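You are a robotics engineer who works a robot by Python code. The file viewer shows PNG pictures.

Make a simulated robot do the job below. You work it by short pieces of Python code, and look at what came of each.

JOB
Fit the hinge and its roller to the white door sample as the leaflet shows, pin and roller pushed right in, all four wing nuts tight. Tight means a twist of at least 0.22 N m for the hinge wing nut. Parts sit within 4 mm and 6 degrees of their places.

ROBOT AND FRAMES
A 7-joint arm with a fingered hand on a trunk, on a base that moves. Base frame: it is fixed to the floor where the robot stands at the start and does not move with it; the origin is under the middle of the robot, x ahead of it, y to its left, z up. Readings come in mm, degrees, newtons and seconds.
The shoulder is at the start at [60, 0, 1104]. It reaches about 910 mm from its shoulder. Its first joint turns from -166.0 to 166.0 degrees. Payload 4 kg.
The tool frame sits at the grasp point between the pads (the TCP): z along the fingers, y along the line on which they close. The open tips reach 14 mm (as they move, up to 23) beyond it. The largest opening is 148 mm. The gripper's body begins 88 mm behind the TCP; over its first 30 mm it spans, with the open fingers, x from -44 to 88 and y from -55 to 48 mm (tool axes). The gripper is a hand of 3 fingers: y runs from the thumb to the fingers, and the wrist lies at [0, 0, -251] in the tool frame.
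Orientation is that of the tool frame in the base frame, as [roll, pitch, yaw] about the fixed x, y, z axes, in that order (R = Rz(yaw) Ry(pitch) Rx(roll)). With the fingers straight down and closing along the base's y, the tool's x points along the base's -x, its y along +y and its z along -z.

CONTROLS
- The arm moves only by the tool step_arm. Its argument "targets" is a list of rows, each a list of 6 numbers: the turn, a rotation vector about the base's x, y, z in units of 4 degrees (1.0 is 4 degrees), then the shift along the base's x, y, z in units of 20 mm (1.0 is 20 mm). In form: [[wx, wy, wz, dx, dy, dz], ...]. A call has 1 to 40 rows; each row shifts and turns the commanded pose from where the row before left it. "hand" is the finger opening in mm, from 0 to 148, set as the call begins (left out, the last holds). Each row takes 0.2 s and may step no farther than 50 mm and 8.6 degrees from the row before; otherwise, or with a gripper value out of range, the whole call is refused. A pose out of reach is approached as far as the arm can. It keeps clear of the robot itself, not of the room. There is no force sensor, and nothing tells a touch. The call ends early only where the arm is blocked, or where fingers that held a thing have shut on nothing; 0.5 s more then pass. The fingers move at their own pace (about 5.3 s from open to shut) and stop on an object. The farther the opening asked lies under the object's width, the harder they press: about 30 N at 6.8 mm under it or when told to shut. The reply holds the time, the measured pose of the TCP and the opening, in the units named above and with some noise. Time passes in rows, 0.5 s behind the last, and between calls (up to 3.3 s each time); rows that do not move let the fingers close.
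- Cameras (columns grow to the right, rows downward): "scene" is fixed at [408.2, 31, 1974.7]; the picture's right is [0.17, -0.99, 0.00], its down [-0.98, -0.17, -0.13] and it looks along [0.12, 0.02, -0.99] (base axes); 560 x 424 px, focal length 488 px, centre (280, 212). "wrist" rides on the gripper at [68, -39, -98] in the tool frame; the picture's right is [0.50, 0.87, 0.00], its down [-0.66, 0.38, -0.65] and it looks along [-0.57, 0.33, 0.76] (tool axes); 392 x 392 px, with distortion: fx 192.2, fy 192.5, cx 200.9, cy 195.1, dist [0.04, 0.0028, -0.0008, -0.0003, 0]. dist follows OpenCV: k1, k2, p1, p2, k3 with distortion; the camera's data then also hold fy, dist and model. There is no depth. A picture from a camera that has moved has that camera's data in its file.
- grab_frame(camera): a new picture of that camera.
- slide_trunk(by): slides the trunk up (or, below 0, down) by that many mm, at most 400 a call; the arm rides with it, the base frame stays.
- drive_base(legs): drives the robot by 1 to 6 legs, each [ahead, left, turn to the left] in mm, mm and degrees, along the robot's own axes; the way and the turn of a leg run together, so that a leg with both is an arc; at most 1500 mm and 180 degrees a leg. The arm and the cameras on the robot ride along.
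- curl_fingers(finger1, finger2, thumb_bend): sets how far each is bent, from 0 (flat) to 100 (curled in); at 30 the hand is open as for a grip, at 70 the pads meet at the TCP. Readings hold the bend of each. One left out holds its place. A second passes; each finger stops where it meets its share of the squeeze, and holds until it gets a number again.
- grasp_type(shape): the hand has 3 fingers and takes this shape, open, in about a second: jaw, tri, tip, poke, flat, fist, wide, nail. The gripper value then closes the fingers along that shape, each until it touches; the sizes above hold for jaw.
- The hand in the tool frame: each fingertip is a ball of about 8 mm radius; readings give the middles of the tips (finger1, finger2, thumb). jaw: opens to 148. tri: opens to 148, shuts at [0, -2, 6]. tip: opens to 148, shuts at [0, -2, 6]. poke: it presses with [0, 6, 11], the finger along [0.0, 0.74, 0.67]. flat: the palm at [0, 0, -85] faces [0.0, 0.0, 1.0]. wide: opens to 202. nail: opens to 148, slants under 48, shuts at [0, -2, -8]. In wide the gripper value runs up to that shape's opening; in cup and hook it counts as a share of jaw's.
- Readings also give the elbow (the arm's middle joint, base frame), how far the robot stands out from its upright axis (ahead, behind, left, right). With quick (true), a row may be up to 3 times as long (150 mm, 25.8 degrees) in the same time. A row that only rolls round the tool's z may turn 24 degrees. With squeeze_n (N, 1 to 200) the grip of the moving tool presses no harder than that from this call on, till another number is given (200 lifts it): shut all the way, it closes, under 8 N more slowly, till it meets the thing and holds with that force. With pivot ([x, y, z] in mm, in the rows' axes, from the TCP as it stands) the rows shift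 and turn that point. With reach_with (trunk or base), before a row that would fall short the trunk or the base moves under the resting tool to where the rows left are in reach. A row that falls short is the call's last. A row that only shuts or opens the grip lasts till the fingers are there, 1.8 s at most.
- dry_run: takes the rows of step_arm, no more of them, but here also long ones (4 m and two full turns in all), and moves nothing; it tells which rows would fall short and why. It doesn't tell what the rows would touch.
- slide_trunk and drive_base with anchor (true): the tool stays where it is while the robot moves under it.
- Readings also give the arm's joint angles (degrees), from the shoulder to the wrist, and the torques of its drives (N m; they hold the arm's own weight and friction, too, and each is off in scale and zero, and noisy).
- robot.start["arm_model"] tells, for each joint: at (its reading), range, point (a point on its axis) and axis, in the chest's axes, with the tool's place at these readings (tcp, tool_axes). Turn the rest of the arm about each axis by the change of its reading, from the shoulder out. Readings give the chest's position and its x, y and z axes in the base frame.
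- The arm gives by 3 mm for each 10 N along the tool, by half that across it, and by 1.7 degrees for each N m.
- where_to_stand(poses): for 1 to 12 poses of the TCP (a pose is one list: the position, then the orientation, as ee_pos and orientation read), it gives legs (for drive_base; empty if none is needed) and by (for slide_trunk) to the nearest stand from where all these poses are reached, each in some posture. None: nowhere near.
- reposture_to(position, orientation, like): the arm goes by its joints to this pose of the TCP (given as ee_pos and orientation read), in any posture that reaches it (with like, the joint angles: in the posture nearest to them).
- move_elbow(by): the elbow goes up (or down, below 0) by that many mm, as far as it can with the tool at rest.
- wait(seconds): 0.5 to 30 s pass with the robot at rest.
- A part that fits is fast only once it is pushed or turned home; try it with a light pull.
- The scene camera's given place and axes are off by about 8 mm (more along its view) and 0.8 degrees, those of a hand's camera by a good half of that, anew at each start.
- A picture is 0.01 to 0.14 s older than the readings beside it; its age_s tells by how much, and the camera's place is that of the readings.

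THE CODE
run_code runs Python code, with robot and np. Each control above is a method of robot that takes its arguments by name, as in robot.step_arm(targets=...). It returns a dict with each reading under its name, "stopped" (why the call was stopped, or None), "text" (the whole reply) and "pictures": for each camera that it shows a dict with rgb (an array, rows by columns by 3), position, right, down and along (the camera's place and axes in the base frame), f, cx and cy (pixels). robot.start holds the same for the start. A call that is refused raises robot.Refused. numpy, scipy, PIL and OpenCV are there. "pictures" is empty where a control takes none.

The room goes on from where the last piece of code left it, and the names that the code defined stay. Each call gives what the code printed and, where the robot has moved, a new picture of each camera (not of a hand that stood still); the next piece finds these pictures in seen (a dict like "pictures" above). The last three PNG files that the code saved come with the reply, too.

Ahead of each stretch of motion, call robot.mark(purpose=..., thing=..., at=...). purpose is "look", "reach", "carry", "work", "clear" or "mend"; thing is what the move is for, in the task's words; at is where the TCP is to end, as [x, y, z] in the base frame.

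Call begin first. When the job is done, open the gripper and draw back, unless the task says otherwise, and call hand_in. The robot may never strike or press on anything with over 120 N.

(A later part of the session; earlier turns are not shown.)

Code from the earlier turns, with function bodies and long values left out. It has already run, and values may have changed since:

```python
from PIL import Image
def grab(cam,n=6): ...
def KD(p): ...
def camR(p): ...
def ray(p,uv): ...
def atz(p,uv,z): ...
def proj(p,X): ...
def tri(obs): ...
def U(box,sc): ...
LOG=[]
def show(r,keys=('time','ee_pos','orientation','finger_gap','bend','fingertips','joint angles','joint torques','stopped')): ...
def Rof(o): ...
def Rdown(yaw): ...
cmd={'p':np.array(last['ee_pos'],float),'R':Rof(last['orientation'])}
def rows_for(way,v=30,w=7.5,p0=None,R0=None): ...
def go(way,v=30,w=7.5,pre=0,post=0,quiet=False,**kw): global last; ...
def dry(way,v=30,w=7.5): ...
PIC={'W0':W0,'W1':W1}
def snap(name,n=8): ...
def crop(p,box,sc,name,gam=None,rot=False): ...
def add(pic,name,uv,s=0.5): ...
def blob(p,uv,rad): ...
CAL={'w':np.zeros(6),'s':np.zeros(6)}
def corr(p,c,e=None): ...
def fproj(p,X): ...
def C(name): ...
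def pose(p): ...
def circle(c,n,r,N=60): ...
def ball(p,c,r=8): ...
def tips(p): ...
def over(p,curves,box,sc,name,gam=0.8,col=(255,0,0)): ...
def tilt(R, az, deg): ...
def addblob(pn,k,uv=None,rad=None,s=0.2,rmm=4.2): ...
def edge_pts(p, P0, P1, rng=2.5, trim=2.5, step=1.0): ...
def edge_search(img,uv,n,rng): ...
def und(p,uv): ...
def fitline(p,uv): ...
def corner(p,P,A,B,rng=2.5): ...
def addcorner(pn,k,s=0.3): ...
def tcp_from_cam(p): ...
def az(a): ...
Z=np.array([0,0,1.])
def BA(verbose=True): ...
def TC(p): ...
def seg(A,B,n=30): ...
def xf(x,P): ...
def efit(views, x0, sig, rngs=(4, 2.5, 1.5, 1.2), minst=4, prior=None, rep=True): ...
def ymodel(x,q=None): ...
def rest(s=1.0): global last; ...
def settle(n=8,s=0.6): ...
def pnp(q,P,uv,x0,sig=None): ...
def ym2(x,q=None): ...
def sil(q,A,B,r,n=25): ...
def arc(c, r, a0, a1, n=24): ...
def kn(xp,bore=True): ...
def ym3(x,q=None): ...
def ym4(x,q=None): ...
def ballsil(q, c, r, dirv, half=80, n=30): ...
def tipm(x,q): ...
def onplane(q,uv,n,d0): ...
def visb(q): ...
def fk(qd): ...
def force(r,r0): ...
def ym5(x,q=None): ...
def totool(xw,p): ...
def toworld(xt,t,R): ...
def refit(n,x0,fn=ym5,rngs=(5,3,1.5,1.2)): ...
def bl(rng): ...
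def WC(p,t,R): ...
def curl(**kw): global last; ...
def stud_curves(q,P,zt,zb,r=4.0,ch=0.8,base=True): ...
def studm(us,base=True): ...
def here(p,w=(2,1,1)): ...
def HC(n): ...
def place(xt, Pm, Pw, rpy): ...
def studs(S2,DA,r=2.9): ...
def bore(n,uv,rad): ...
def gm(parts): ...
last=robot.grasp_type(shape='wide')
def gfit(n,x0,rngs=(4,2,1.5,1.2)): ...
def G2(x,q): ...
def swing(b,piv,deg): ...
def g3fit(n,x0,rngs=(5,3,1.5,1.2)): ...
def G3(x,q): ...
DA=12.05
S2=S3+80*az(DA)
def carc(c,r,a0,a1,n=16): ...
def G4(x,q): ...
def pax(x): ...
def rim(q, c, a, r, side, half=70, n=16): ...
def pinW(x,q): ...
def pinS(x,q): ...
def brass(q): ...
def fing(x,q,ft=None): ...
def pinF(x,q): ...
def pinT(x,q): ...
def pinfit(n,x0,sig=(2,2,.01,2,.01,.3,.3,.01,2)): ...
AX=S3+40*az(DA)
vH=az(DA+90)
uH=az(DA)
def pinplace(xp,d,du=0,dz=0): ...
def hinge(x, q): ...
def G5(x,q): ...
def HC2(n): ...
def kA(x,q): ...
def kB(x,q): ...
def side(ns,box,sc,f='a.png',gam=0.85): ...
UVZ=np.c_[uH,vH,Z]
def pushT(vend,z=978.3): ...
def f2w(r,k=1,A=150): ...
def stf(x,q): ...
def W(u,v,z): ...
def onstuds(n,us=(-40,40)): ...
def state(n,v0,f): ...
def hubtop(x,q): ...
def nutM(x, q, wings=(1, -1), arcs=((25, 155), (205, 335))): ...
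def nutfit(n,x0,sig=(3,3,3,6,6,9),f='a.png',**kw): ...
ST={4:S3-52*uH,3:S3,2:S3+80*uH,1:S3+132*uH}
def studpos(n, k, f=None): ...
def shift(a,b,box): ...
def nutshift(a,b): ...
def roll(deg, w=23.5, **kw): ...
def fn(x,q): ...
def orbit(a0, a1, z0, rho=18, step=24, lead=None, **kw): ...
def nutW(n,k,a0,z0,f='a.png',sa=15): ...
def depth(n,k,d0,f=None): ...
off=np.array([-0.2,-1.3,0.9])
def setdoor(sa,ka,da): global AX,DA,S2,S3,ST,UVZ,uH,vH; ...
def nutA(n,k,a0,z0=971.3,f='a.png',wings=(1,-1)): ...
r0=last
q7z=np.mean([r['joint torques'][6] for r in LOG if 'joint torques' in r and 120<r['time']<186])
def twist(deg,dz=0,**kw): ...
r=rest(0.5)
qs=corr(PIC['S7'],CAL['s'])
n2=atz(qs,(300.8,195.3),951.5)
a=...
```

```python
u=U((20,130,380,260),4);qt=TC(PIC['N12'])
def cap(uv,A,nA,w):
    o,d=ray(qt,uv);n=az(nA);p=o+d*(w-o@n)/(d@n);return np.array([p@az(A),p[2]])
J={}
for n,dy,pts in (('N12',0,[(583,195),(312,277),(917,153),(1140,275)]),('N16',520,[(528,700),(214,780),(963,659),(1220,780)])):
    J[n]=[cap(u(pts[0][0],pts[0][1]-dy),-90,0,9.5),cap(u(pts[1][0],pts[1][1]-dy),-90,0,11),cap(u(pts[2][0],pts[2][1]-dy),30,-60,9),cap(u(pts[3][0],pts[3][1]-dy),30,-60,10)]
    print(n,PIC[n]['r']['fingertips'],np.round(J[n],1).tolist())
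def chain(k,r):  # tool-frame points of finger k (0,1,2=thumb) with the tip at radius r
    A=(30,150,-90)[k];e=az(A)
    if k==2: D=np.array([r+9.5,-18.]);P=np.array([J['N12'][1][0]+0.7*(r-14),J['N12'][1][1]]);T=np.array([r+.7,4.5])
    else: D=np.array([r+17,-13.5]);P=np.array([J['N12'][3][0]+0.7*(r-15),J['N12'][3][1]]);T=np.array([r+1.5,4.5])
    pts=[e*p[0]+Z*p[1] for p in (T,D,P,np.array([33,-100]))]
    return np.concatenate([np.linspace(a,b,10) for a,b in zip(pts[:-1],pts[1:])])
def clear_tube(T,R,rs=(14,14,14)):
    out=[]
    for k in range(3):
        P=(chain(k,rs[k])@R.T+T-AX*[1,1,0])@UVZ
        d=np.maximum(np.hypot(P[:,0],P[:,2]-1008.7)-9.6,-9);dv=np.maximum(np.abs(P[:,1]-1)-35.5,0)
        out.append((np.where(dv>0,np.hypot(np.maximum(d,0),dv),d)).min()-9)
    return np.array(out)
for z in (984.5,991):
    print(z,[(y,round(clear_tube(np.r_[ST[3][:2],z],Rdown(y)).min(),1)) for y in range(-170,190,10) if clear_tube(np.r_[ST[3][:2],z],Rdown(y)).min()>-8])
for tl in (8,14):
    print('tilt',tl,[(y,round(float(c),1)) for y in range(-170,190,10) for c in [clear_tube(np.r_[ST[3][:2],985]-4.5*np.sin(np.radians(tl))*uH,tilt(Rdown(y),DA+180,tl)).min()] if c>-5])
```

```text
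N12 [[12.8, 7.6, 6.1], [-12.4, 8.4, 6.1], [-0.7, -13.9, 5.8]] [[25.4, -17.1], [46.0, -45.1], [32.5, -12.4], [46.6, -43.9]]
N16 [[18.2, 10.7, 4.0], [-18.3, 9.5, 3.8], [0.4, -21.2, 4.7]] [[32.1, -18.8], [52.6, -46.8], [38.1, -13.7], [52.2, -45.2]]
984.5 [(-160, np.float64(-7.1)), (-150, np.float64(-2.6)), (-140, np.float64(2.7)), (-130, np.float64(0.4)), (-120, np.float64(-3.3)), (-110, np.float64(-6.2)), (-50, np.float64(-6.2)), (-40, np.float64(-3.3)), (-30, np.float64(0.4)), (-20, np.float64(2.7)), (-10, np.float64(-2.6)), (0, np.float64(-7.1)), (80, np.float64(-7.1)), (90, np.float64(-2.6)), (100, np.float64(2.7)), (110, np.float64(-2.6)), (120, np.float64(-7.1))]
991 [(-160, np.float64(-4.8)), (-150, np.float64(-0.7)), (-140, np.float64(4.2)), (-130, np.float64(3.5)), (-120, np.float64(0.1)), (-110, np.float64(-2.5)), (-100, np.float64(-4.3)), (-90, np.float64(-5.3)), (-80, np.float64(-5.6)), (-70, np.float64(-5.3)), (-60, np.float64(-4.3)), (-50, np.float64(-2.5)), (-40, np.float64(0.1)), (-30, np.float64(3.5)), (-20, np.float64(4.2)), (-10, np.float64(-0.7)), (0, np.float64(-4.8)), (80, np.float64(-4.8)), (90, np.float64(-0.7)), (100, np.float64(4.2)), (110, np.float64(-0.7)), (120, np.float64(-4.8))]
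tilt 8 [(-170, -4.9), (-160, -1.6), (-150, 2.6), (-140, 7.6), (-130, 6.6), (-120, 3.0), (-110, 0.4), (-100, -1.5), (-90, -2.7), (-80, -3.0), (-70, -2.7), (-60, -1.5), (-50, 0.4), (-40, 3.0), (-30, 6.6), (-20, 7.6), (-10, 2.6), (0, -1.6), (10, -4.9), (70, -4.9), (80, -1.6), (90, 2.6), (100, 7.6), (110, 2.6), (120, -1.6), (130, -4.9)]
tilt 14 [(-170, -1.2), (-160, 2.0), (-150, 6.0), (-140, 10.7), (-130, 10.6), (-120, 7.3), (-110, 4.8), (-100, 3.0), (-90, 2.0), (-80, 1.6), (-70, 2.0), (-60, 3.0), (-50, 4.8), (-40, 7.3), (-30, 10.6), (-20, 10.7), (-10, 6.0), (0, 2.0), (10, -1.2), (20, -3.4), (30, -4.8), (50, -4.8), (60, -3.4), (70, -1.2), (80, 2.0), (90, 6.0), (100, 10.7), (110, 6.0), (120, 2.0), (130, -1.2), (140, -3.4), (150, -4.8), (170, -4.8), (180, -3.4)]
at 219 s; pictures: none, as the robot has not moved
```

```python
def rotway(p0,y0,p1,y1,n=3,bump=0):
    return [(p0+(p1-p0)*t+bump*np.sin(np.pi*t)*Z,Rdown(y0+(y1-y0)*t),45,8.5) for t in np.linspace(0,1,n+1)[1:]]
robot.mark(purpose='clear',thing='wing nut',at=list(map(float,cmd['p']+32*Z)))
p=cmd['p'].copy()
go([(p+2.5*Z,Rdown(-83),3,2.4),(p+12*Z,Rdown(-80),4),(p+33*Z,Rdown(-78),11)],hand=36); snap('N20');x=nutA('N20',4,-20,f='b.png')
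G=np.array([574.2,19.0,953.2]);robot.mark(purpose='reach',thing='wing nut',at=list(map(float,G)))
p=cmd['p'].copy();m=np.r_[(p*.45+G*.55)[:2],1012]
go(rotway(p,-78,m,15,1)+rotway(m,15,G+26*Z-off,84.4,1),post=1,squeeze_n=6); snap('N21')
def nutB(n,x0,f='a.png'):
    t_,R_=here(PIC[n]);q=WC(PIC[n],t_,R_);x=efit([(q,nutM)],x0,[3,3,.01,.01,.01,9],rngs=(4,2,1.2));over(q,nutM(x,q),(140,110,270,230),8,f);print('offset',x[:3]-t_,'TCP-cmd',t_-cmd['p']);return x,t_
x,t_=nutB('N21',[574.2,19,939.8,0,0,84.4])
```

```text
time:222.2 | ee_pos:[527.4, 197.9, 1017.6] | orientation:[-179.9, 0.1, -78.2] | finger_gap:36.9 | bend:[60.0, 61.0, 60.0] | fingertips:[[23.1, 13.0, 5.1], [-22.5, 12.6, 5.8], [0.5, -26.3, 5.6]] | joint angles:[-94.1, 52.2, -93.9, 114.0, 53.8, 78.4, 150.5] | joint torques:[0.65, -10.7, -6.06, -5.24, 0.0, 0.02, -0.07] | stopped:None
  err [-1.44 -1.54  2.26] [ 0.12 -0.08 -0.2 ]
fit [528.97 198.59 -18.48] sd [0.12 0.09 0.37] px [(np.float64(0.36), 55, 64)]
time:227.2 | ee_pos:[574.4, 17.8, 978.9] | orientation:[-179.7, 0.3, 84.0] | finger_gap:36.9 | bend:[60.0, 61.0, 60.0] | fingertips:[[23.1, 13.0, 5.1], [-22.5, 12.6, 5.8], [0.5, -26.3, 5.6]] | joint angles:[-50.0, 22.6, -55.5, 118.0, 23.5, 51.4, -12.7] | joint torques:[0.39, -9.51, -2.22, -6.6, 0.01, -0.02, -0.06] | stopped:None
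  err [-0.  -2.5  0.6] [-0.27  0.33 -0.4 ]
fit [574.13  20.   939.8    0.     0.    84.39] sd [0.06 0.08 0.01 0.01 0.01 0.38] px [(np.float64(0.3), 88, 88)]
offset [ -1.23   1.5  -39.16] TCP-cmd [ 0.96 -1.8   0.66]
at 227 s; pictures: scene, wrist, b.png, a.png
```

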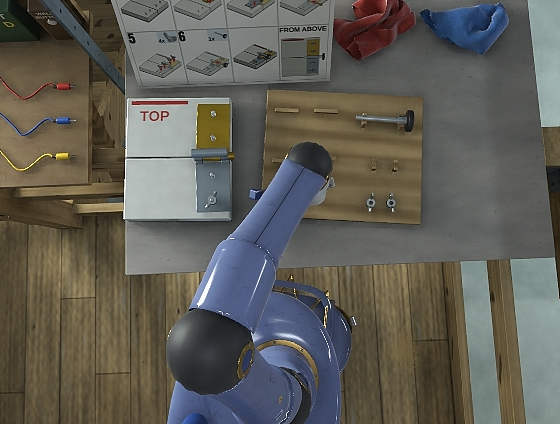

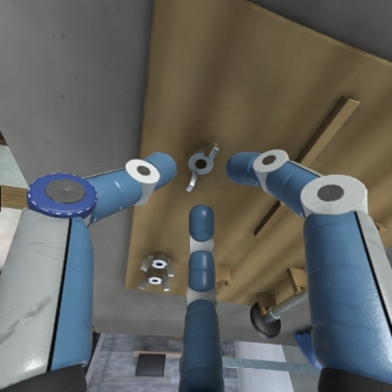

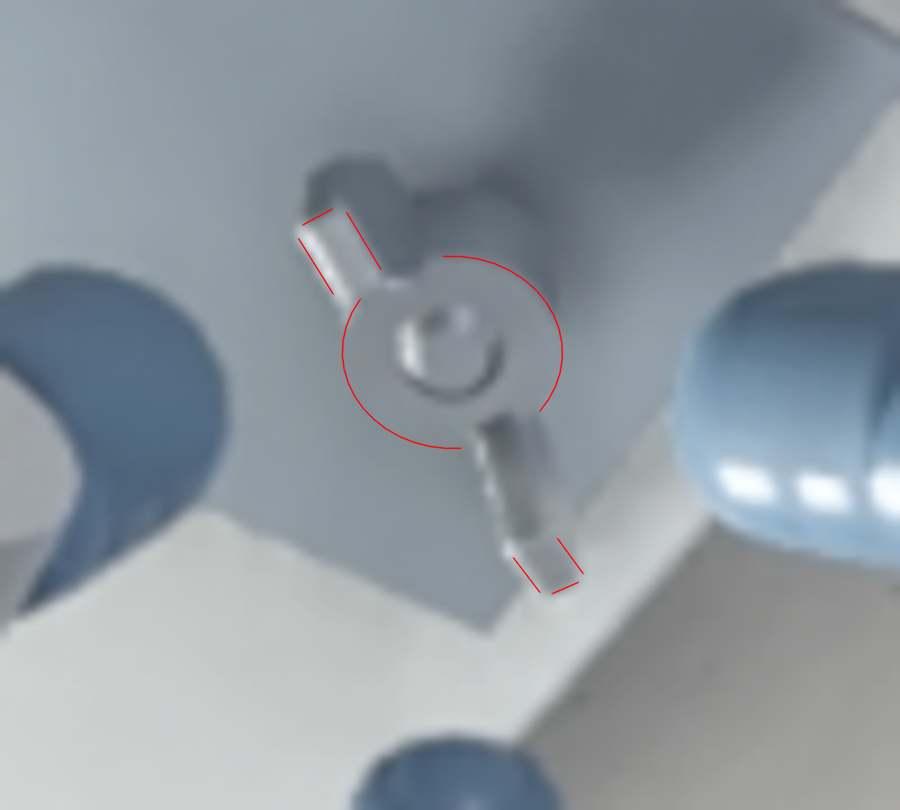

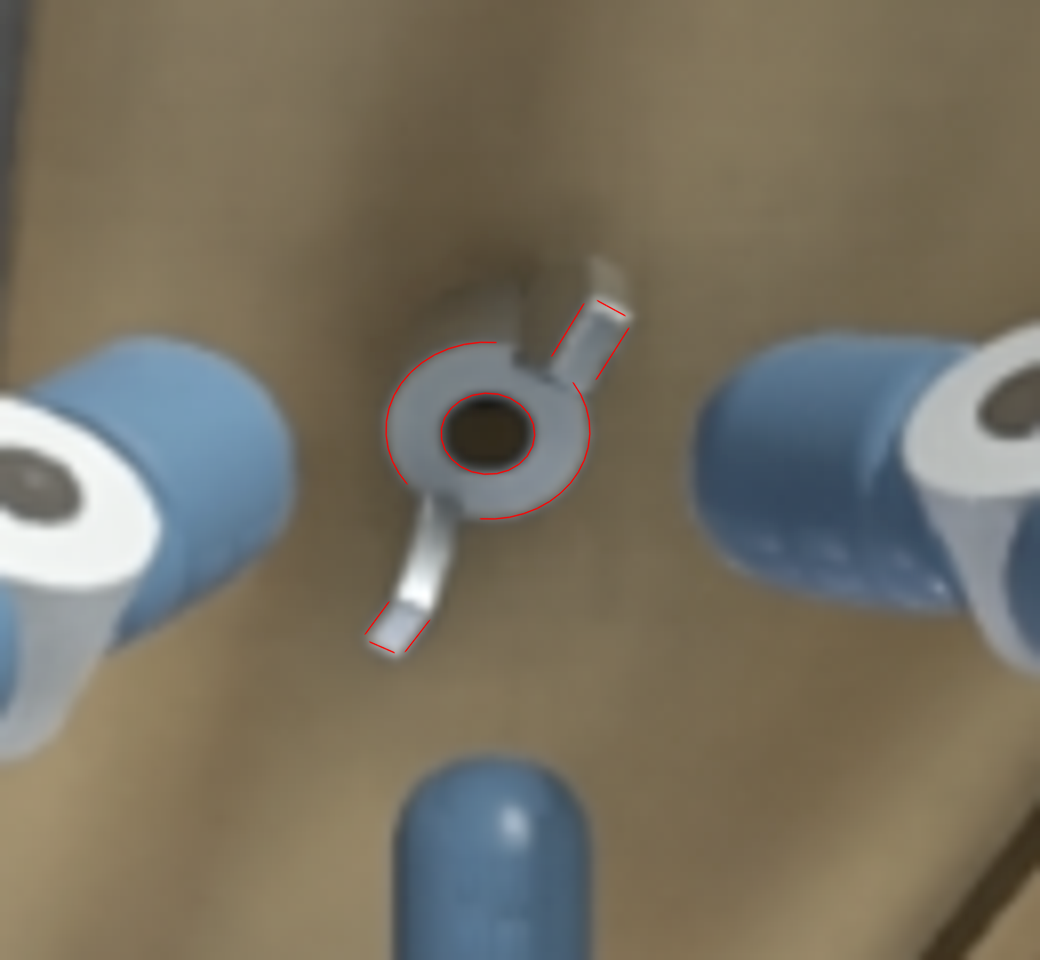

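```python
G=np.r_[cmd['p'][:2]+[-1.1,1.1],952.4];r0=last
go([(G+6*Z,None,11),(G,None,3)]); print(force(last,r0))
go([],post=1,hand=0,squeeze_n=6); print(force(last,r0)); snap('N22')
xn=nutfit('N22',[0,0,13.4,180,0,0],(3,3,1,5,5,9))
sp=grab('scene',8);PIC['S8']=sp;over(corr(sp,CAL['s']),studs(S2,DA),(180,90,260,225),8,'b.png')
q=HC('N20');fn=lambda x,q:[circle(ST[3]+[x[0],x[1],0],Z,2.9,24)];efit([(q,fn)],[0,0],[2,2],rngs=(2,1.5,1))
```

```text
time:228.4 | ee_pos:[572.4, 21.2, 952.5] | orientation:[-179.7, 0.3, 84.0] | finger_gap:36.9 | bend:[60.0, 61.0, 60.0] | fingertips:[[23.1, 13.0, 5.1], [-22.5, 12.6, 5.8], [0.5, -26.3, 5.6]] | joint angles:[-47.7, 25.1, -52.5, 120.1, 26.7, 47.5, -14.9] | joint torques:[0.12, -10.28, -2.56, -6.17, -0.01, -0.01, -0.05] | stopped:None
  err [-0.9 -0.2  0.1] [-0.27  0.33 -0.4 ]
[ 0.1  0.1 -0.4]
time:230.1 | ee_pos:[572.4, 21.2, 952.7] | orientation:[-179.7, 0.3, 84.0] | finger_gap:14.1 | bend:[67.0, 66.0, 66.0] | fingertips:[[12.0, 7.2, 4.6], [-12.3, 8.3, 5.5], [0.6, -14.6, 5.9]] | joint angles:[-47.7, 25.1, -52.5, 120.1, 26.7, 47.5, -14.9] | joint torques:[0.4, -9.83, -2.34, -6.48, -0.04, 0.0, -0.09] | stopped:None
  err [-0.9 -0.2  0.3] [-0.27  0.33 -0.4 ]
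[ 0.2  0.2 -0.4]
fit [ -1.65   0.31  13.92 180.56  -1.69  -0.74] sd [0.54 0.31 0.61 0.58 0.59 0.42] px [(np.float64(0.27), 82, 88)]
fit [0.37 0.25] sd [0.1  0.14] px [(np.float64(0.25), 24, 24)]
at 230 s; pictures: scene, wrist, a.png, b.png
```

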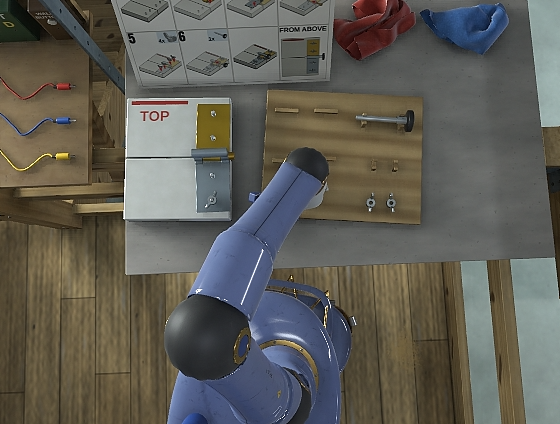

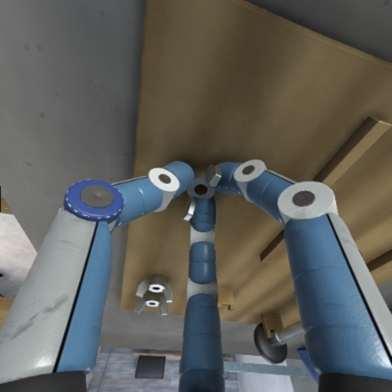

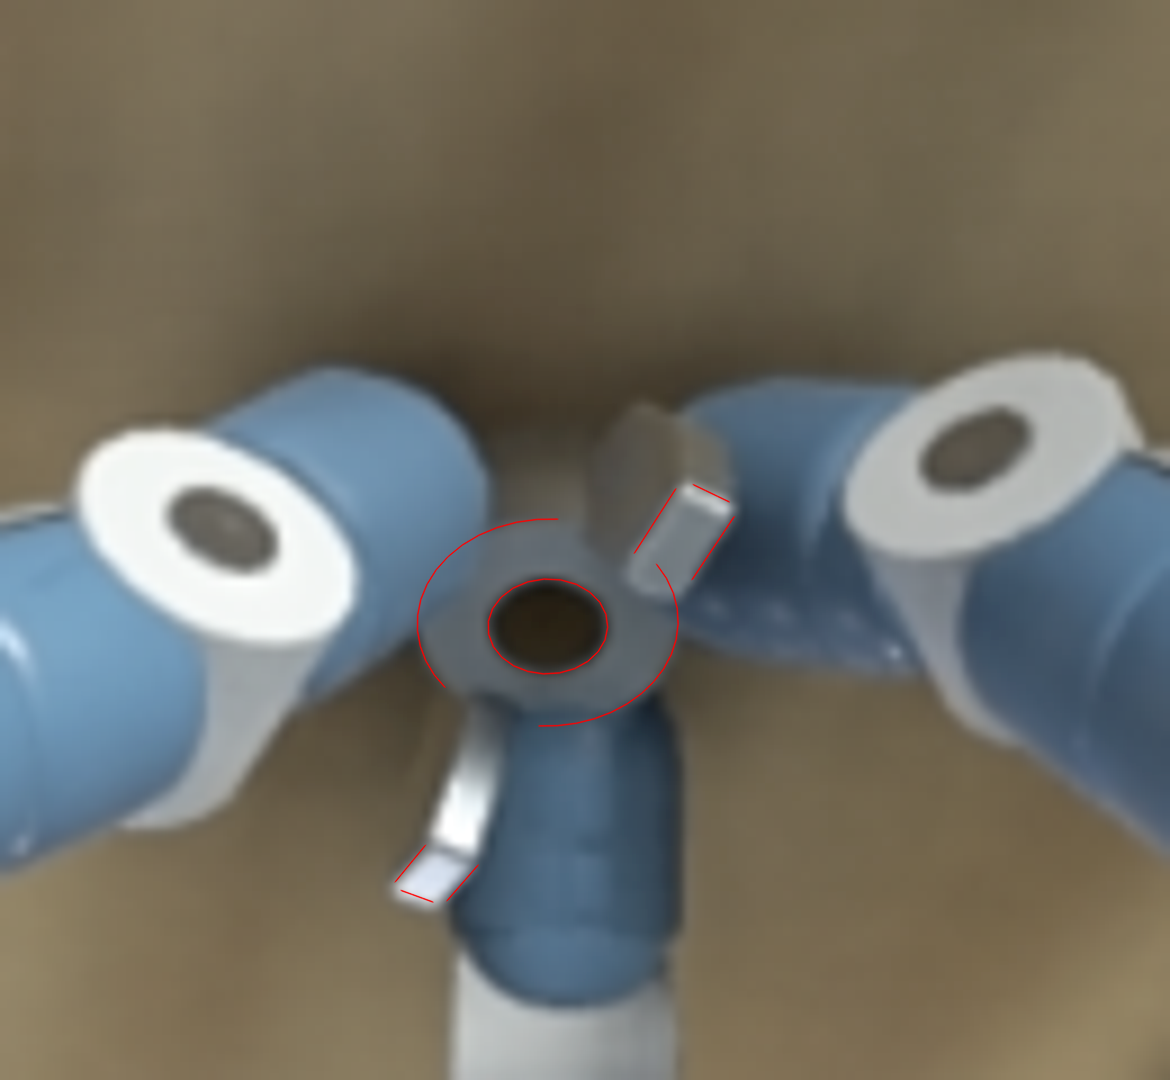

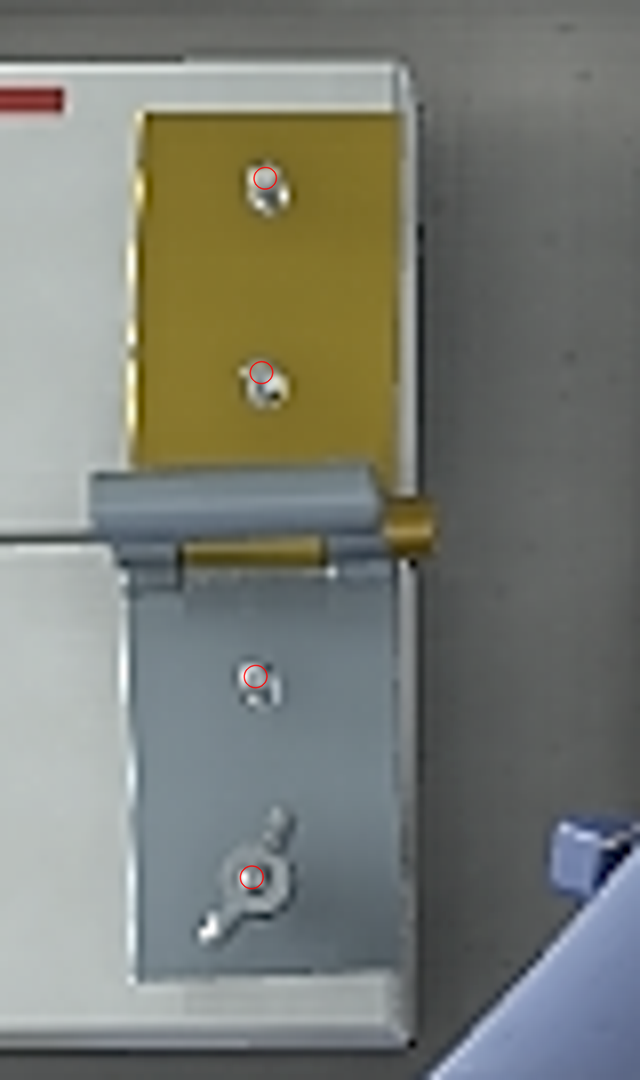

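```python
off=np.array([0.,-1.4,0.7])
robot.mark(purpose='carry',thing='wing nut',at=list(map(float,ST[3]+7*Z)))
p=cmd['p'].copy();T=ST[3]+33*Z-off
go([(p+8*Z,None,4),(p+34*Z+[0,10,0],None,14),(T-70*vH-2*uH,Rdown(92),28),(T-15*vH-uH,Rdown(94),28),(T,None,15)],post=1); snap('N23')
xn=nutfit('N23',xn,(2,2,.4,5,5,9),f='a.png');s,t_,R_=studpos('N23',3,'b.png');print(s,t_-cmd['p'])
print([(y,z,clear_tube(np.r_[ST[3][:2],z],Rdown(y),(r,r,r)).round(1)) for y in (94,90) for z in (995,991) for r in (14,20)])
```

```text
time:233.1 | ee_pos:[581.7, 208.6, 1016.9] | orientation:[-179.8, 0.3, 93.6] | finger_gap:14.0 | bend:[67.0, 66.0, 66.0] | fingertips:[[12.6, 6.7, 6.0], [-12.9, 7.1, 6.0], [0.6, -14.6, 5.9]] | joint angles:[-67.3, 27.0, -50.1, 102.4, 23.1, 61.8, 5.3] | joint torques:[0.69, -12.05, -2.91, -7.04, 0.05, -0.04, -0.15] | stopped:None
  err [ 1.19 -0.13 -0.4 ] [-0.31  0.18 -0.4 ]
fit [ -1.14  -0.3   13.81 180.78   0.78  -0.9 ] sd [0.35 0.23 0.38 0.62 0.54 0.4 ] px [(np.float64(0.36), 78, 88)]
fit [ 0.79 -0.27] sd [0.2  0.17] px [(np.float64(0.45), 30, 38)]
[-1.26 -0.72 32.19] [ 1.53 -0.21 -0.12]
[(94, 995, array([ 2.3,  8.3, 39. ])), (94, 995, array([-0.9,  6. , 44.7])), (94, 991, array([ 1.2,  7.4, 40.4])), (94, 991, array([-1.9,  5.4, 45.9])), (90, 995, array([ 0.5, 10.4, 38.8])), (90, 995, array([-3. ,  8.5, 44.5])), (90, 991, array([-0.7,  9.7, 40.2])), (90, 991, array([-4. ,  8.1, 45.7]))]
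at 233 s; pictures: scene, wrist, a.png, b.png
```

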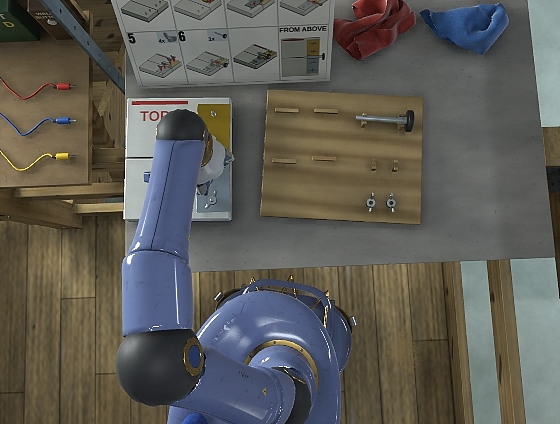

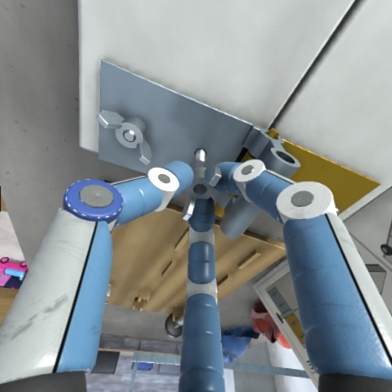

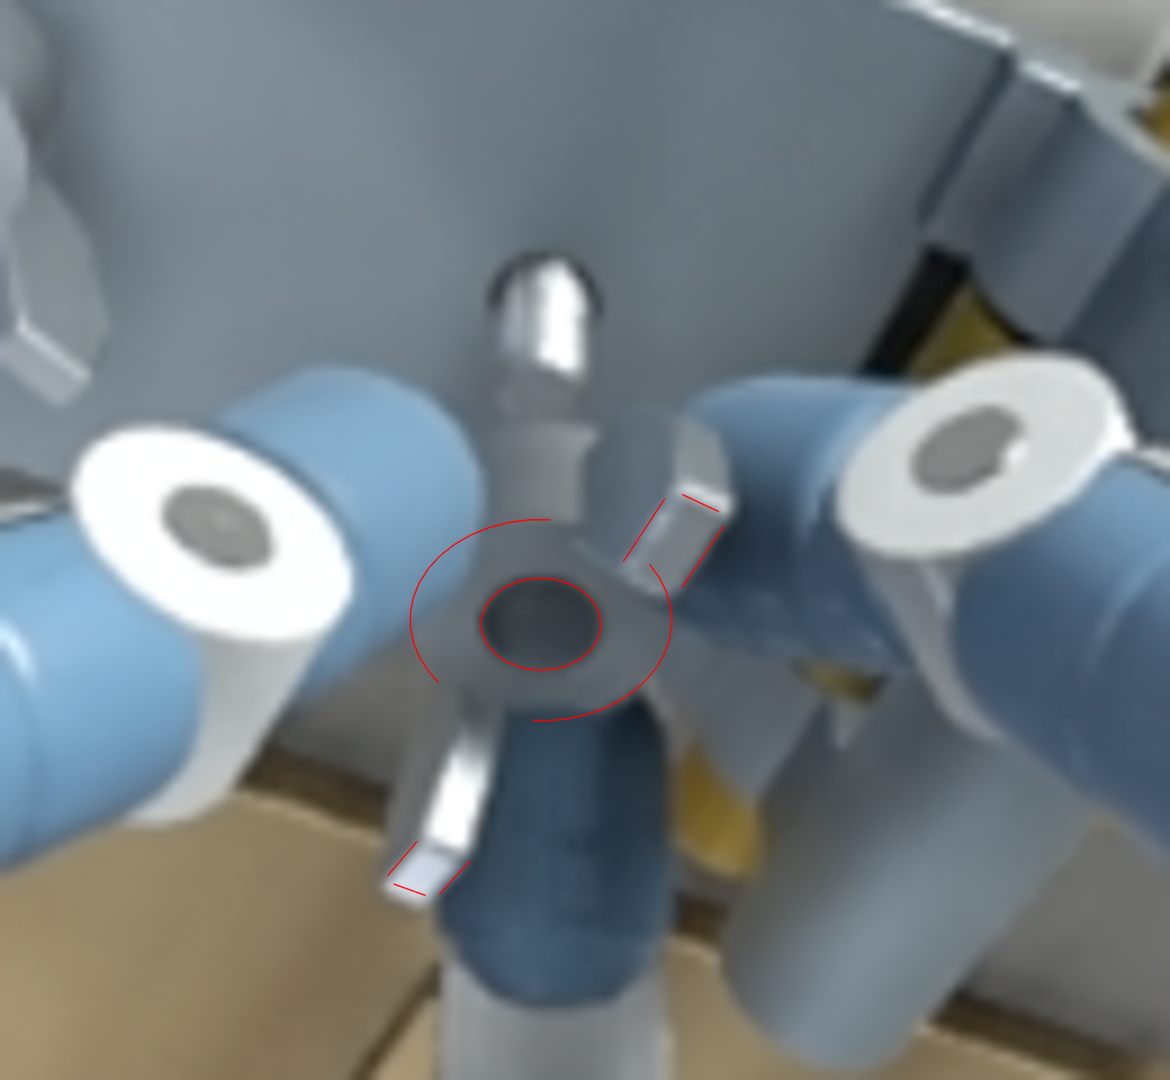

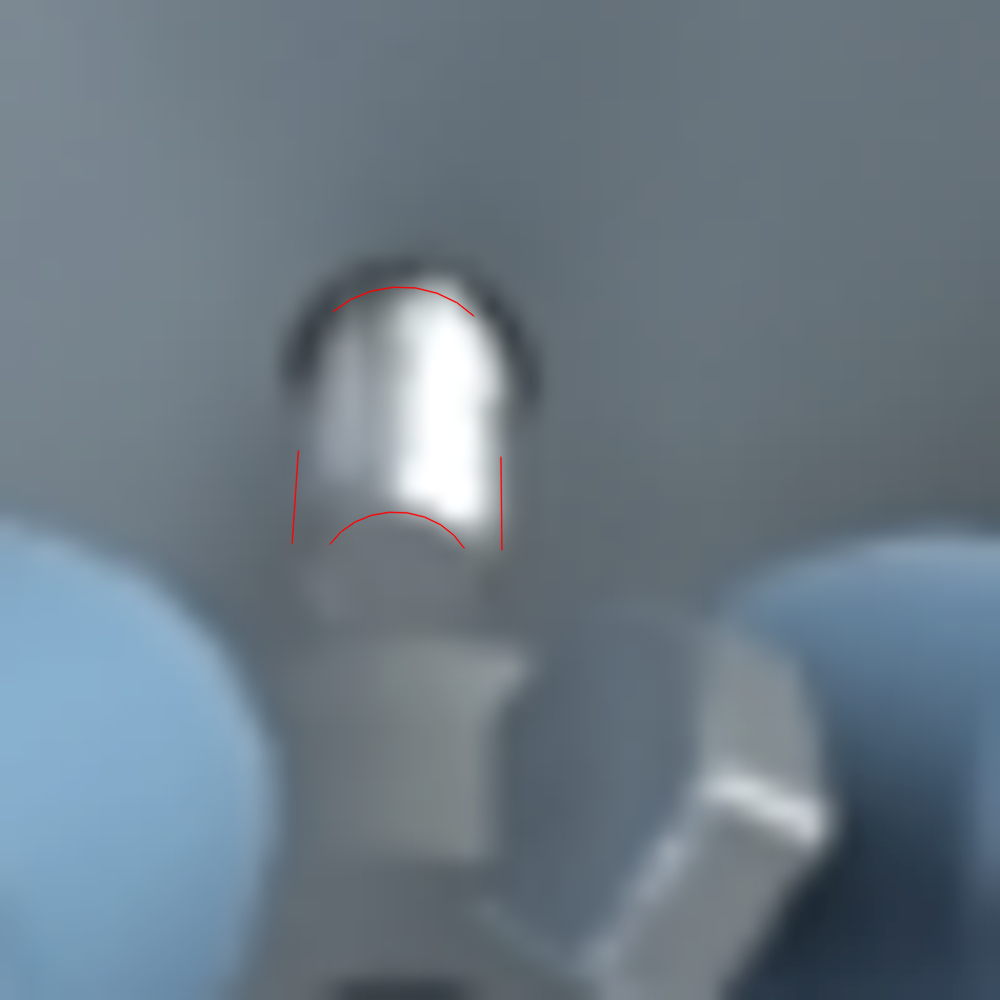

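```python
d=R_@(s-xn[:3]);r0=last
go([(cmd['p']+d+4*Z,None,7.5),(cmd['p']+d-3*Z,None,2.4)]);snap('N24');sh=nutshift('N23','N24');print(force(last,r0),sh.ravel())
if np.abs(sh[0]).max()<0.8:
    go([(cmd['p']-6*Z,None,2)]);print(force(last,r0))
snap('N25');print(nutshift('N23','N25').ravel());side(['N23','N24','N25'],(165,140,245,230),6.5)
```

```text
time:234.6 | ee_pos:[580.1, 207.8, 997.0] | orientation:[-179.8, 0.2, 93.6] | finger_gap:14.0 | bend:[67.0, 67.0, 66.0] | fingertips:[[12.6, 6.7, 6.0], [-12.9, 7.1, 6.0], [0.6, -14.6, 5.9]] | joint angles:[-66.3, 28.3, -48.7, 104.4, 24.5, 58.7, 4.2] | joint torques:[0.27, -12.02, -3.03, -6.68, -0.05, 0.02, -0.07] | stopped:None
  err [ 0.05 -0.69  1.07] [-0.21  0.19 -0.4 ]
[0.2 0.4 0.3] [-0.15 -0.16  0.16 -0.45 -0.3  -0.28]
time:235.5 | ee_pos:[580.3, 207.1, 993.2] | orientation:[179.9, 0.2, 93.8] | finger_gap:13.9 | bend:[67.0, 66.0, 66.0] | fingertips:[[12.3, 6.4, 6.4], [-13.0, 7.4, 5.4], [0.6, -14.6, 5.9]] | joint angles:[-66.1, 28.5, -48.4, 105.0, 24.8, 57.7, 3.8] | joint torques:[0.19, -10.48, -2.59, -5.34, -0.1, -0.07, -0.05] | stopped:None
  err [ 0.25 -1.39  3.27] [-0.19 -0.11 -0.2 ]
[-0.1  0.6  5.2]
[-0.31  0.19  0.03 -0.27 -1.85 -0.34]
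at 236 s; pictures: scene, wrist, a.png
```

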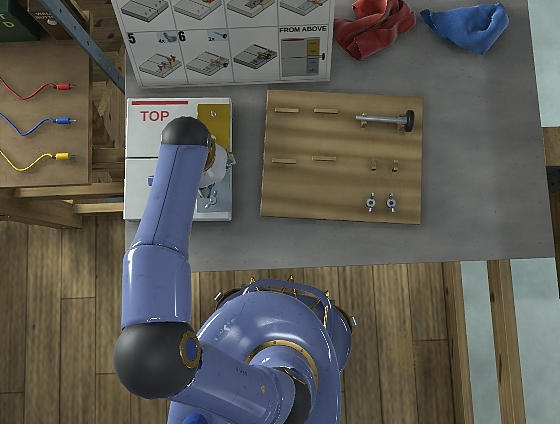

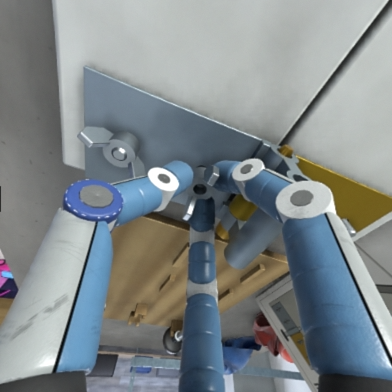

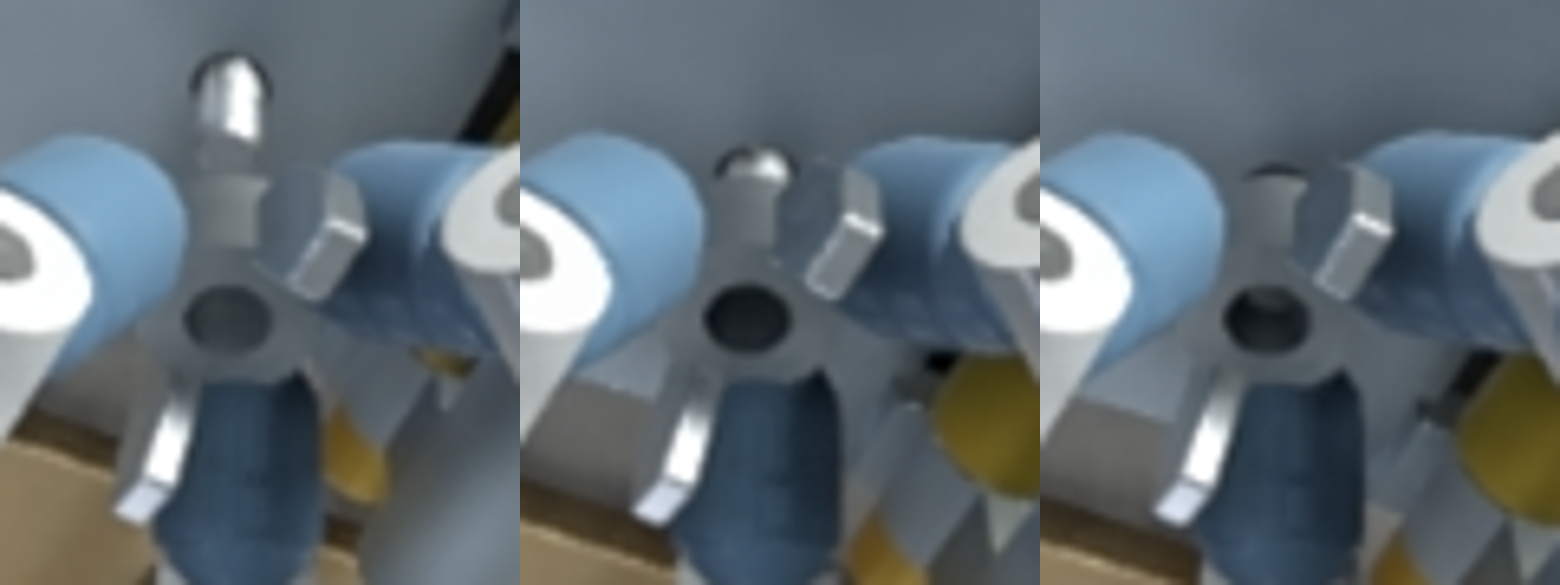

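```python
p_nut=cmd['p']+cmd['R']@[-1.2,-0.4,0]
go([(cmd['p']+2*Z,None,1),(cmd['p']+2*Z,Rdown(95)),(cmd['p']+9*Z-1*uH,Rdown(100),2.5)],hand=26,squeeze_n=60); snap('N26')
print(depth('N26',3,5,'a.png'),force(last,r0))
def chain2(k,r,z):  # splayed finger, rough
    e=az((30,150)[k]);pts=[e*r+Z*z,e*(r+min(17,(95-r)*.25))+Z*(z-22),e*(46+0.45*(r-15))-48*Z,e*33-100*Z];return np.concatenate([np.linspace(a,b,10) for a,b in zip(pts[:-1],pts[1:])])
def ct(P):
    P=(P-AX*[1,1,0])@UVZ;d=np.hypot(P[:,0],P[:,2]-1008.7)-9.6;dv=np.maximum(np.abs(P[:,1]-1)-35.5,0);return round(float(np.where(dv>0,np.hypot(np.maximum(d,0),dv),d).min()-9),1)
for du in (0,-6): print([(r,min(ct(chain2(k,r,5)@cmd['R'].T+cmd['p']+off+du*uH) for k in (0,1))) for r in (20,25,30,35,40,50,60,80)])
```

```text
time:237.2 | ee_pos:[578.6, 207.5, 999.5] | orientation:[179.9, 0.2, 99.7] | finger_gap:27.7 | bend:[61.0, 63.0, 63.0] | fingertips:[[20.8, 13.2, 6.5], [-18.0, 11.4, 5.7], [0.1, -21.1, 5.4]] | joint angles:[-65.7, 27.0, -47.4, 104.9, 22.8, 58.2, -0.7] | joint torques:[0.19, -11.26, -2.73, -7.41, 0.01, 0.12, -0.05] | stopped:None
  err [-0.46 -0.82  0.57] [-0.18 -0.13 -0.3 ]
3.66 [ 0.6  0.1 -0.3]
[(20, 5.7), (25, 3.4), (30, 1.6), (35, 0.6), (40, 0.4), (50, 2.8), (60, 8.4), (80, 23.9)]
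[(20, 11.5), (25, 9.1), (30, 7.4), (35, 6.2), (40, 5.6), (50, 6.4), (60, 10.4), (80, 24.2)]
at 237 s; pictures: scene, wrist, a.png
```

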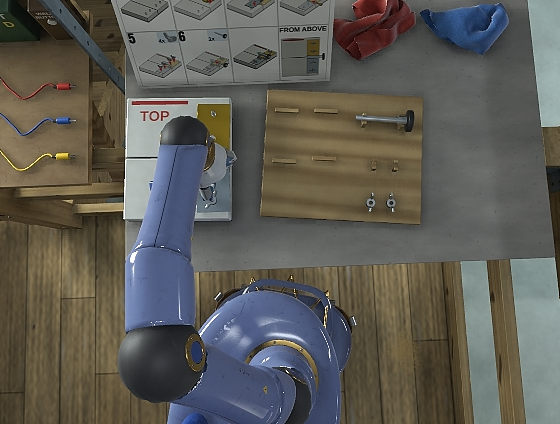

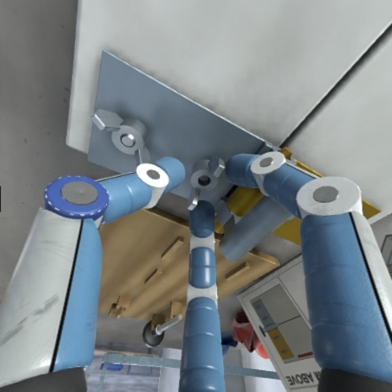

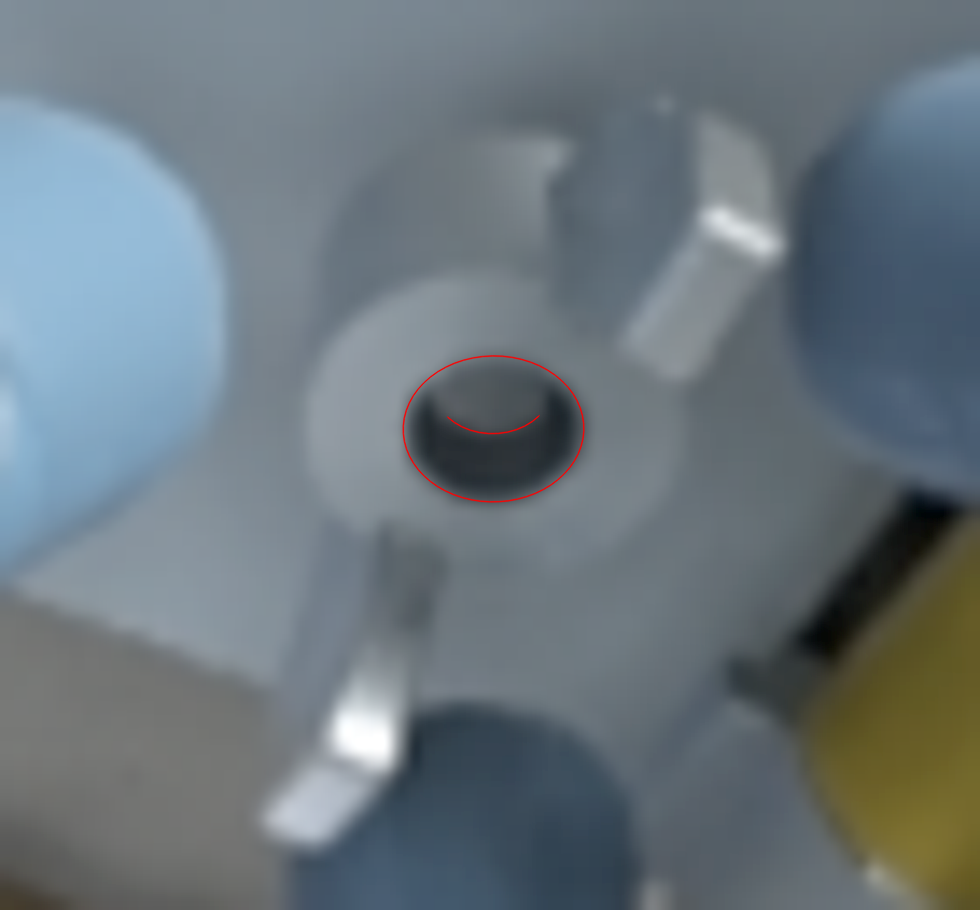

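```python
x=nutA('N26',3,95,976.8,f='b.png');w0=x[2]
robot.mark(purpose='work',thing='wing nut',at=list(map(float,ST[3]+10*Z)))
go([(cmd['p']-2.5*uH,None)],quiet=True)
curl(finger1=22,finger2=22); r0=last
th=np.array(last['fingertips'][2])+[0,-1,-1]
o=cmd['R']@th*[1,1,0]
print(min(min(ct(chain2(k,88,3)@cmd['R'].T+np.r_[p_nut[:2],994]+off+18*az(a)-o) for k in (0,1)) for a in range(0,360,15)),min(ct(chain(2,21)@cmd['R'].T+np.r_[p_nut[:2],998]+off+18*az(a)-o) for a in range(0,360,15)))
if min(np.hypot(*np.array(last['fingertips'])[:2,:2].T))>75:
    orbit(190,-200,997.8); a=-200; snap('N27'); print(force(last,r0),depth('N27',3,2.6,'a.png'));x=nutA('N27',3,a-24,975.7,f='b.png')
```

```text
fit [581.24 207.59 100.19] sd [0.07 0.13 0.37] px [(np.float64(0.42), 60, 64)]
time:239.2 | ee_pos:[575.8, 205.6, 999.4] | orientation:[179.9, 0.3, 99.6] | finger_gap:80.9 | bend:[29.0, 30.0, 63.0] | fingertips:[[72.1, 42.1, 3.9], [-71.6, 40.8, 4.2], [-0.4, -21.2, 4.5]] | joint angles:[-66.1, 26.7, -47.5, 105.3, 22.6, 58.1, -0.4] | joint torques:[0.08, -11.57, -2.65, -7.1, -0.07, -0.02, -0.07] | stopped:None
15.4 7.7
time:243.0 | ee_pos:[583.9, 215.0, 995.9] | orientation:[-180.0, 0.5, 99.7] | finger_gap:89.3 | bend:[22.0, 22.0, 63.0] | fingertips:[[79.0, 46.2, 2.2], [-79.4, 44.5, 1.1], [0.3, -22.0, 5.8]] | joint angles:[-65.1, 28.8, -46.6, 103.0, 23.6, 58.7, -0.4] | joint torques:[-0.08, -12.46, -1.83, -7.78, 0.56, -0.28, -0.09] | stopped:None
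  err [-0.71 -2.67 -0.55] [-0.49 -0.09 -0.3 ]
[-0.6 -2.9 -0.3] 2.61
fit [ 581.31  207.93 -220.59] sd [0.1  0.09 0.31] px [(np.float64(0.36), 61, 64)]
at 243 s; pictures: scene, wrist, a.png, b.png
```

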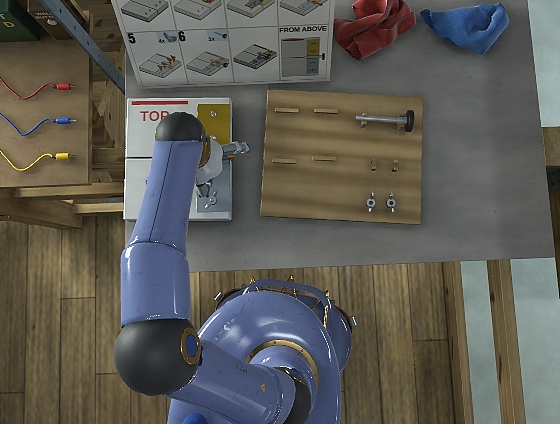

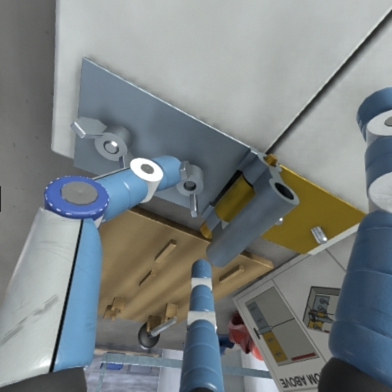

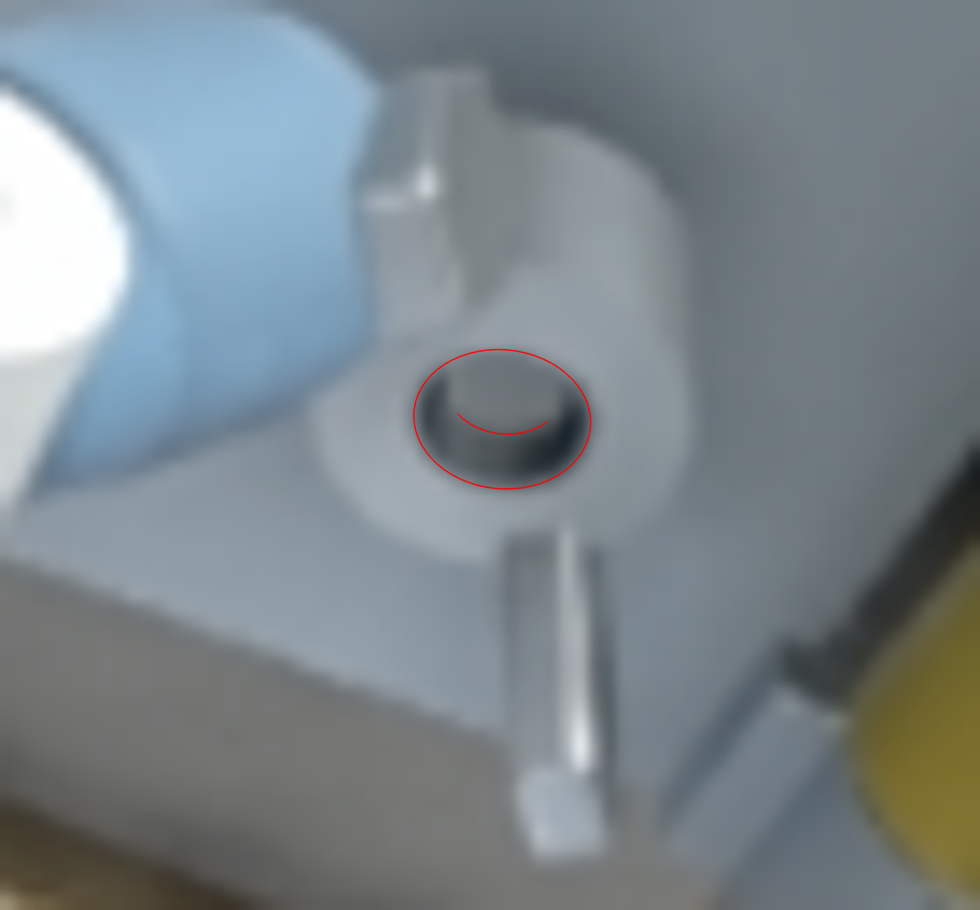

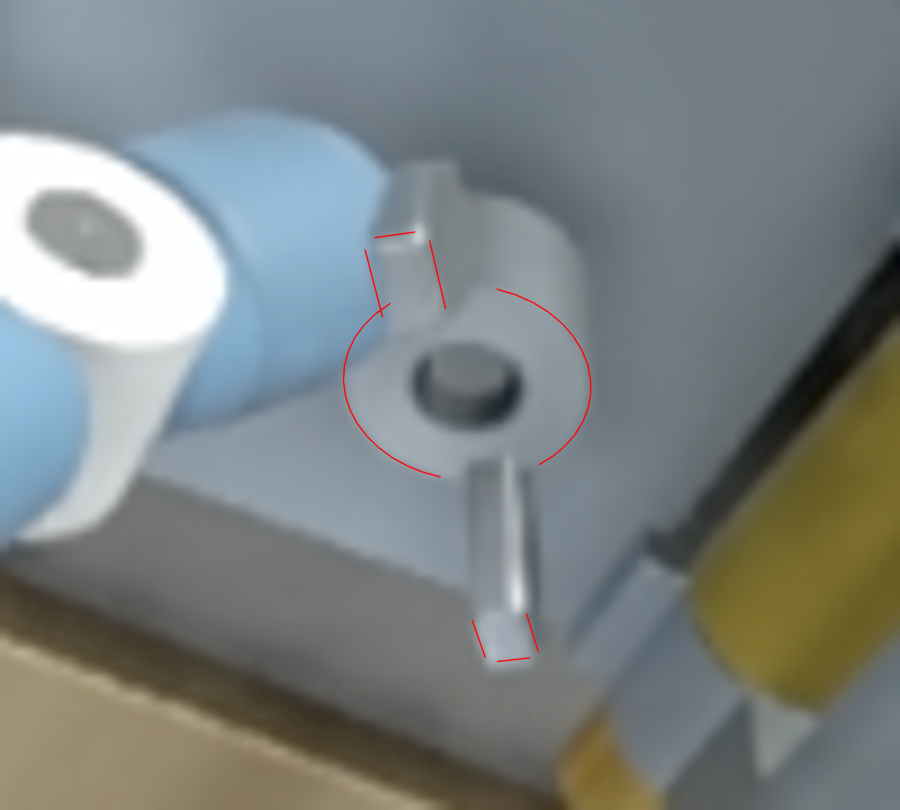

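```python
def spin(a,targets,lim=4.6):
    for b in targets:
        orbit(a,b,cmd['p'][2],quiet=True);a=b;f=force(last,r0);print(a,f,last['fingertips'][2],last['stopped'])
        if np.hypot(*f[:2])>lim or last['stopped']: break
    return a
a=spin(a,[-1130,-1220,-1300,-1340,-1370,-1400,-1430,-1460])
snap('N28');x=nutA('N28',3,a-20,971.6,f='a.png');print(x[2]%360)
```

```text
-1130 [2.1 0.6 1.2] [-0.2, -17.1, 5.0] None
-1220 [ 1.  -1.7  0.2] [0.2, -20.2, 5.0] None
-1300 [-0.9 -2.  -1.6] [-0.4, -22.2, 6.4] None
-1340 [-1.8 -0.8 -2.9] [0.0, -24.2, 6.8] None
-1370 [-3.8  0.2 -2.9] [0.0, -26.0, 7.0] None
-1400 [-7.5  9.7 -0.8] [0.4, -28.1, 7.5] None
fit [  582.26   208.86 -1415.39] sd [0.14 0.14 0.59] px [(np.float64(0.62), 35, 64)]
24.610928136859457
at 256 s; pictures: scene, wrist, a.png
```

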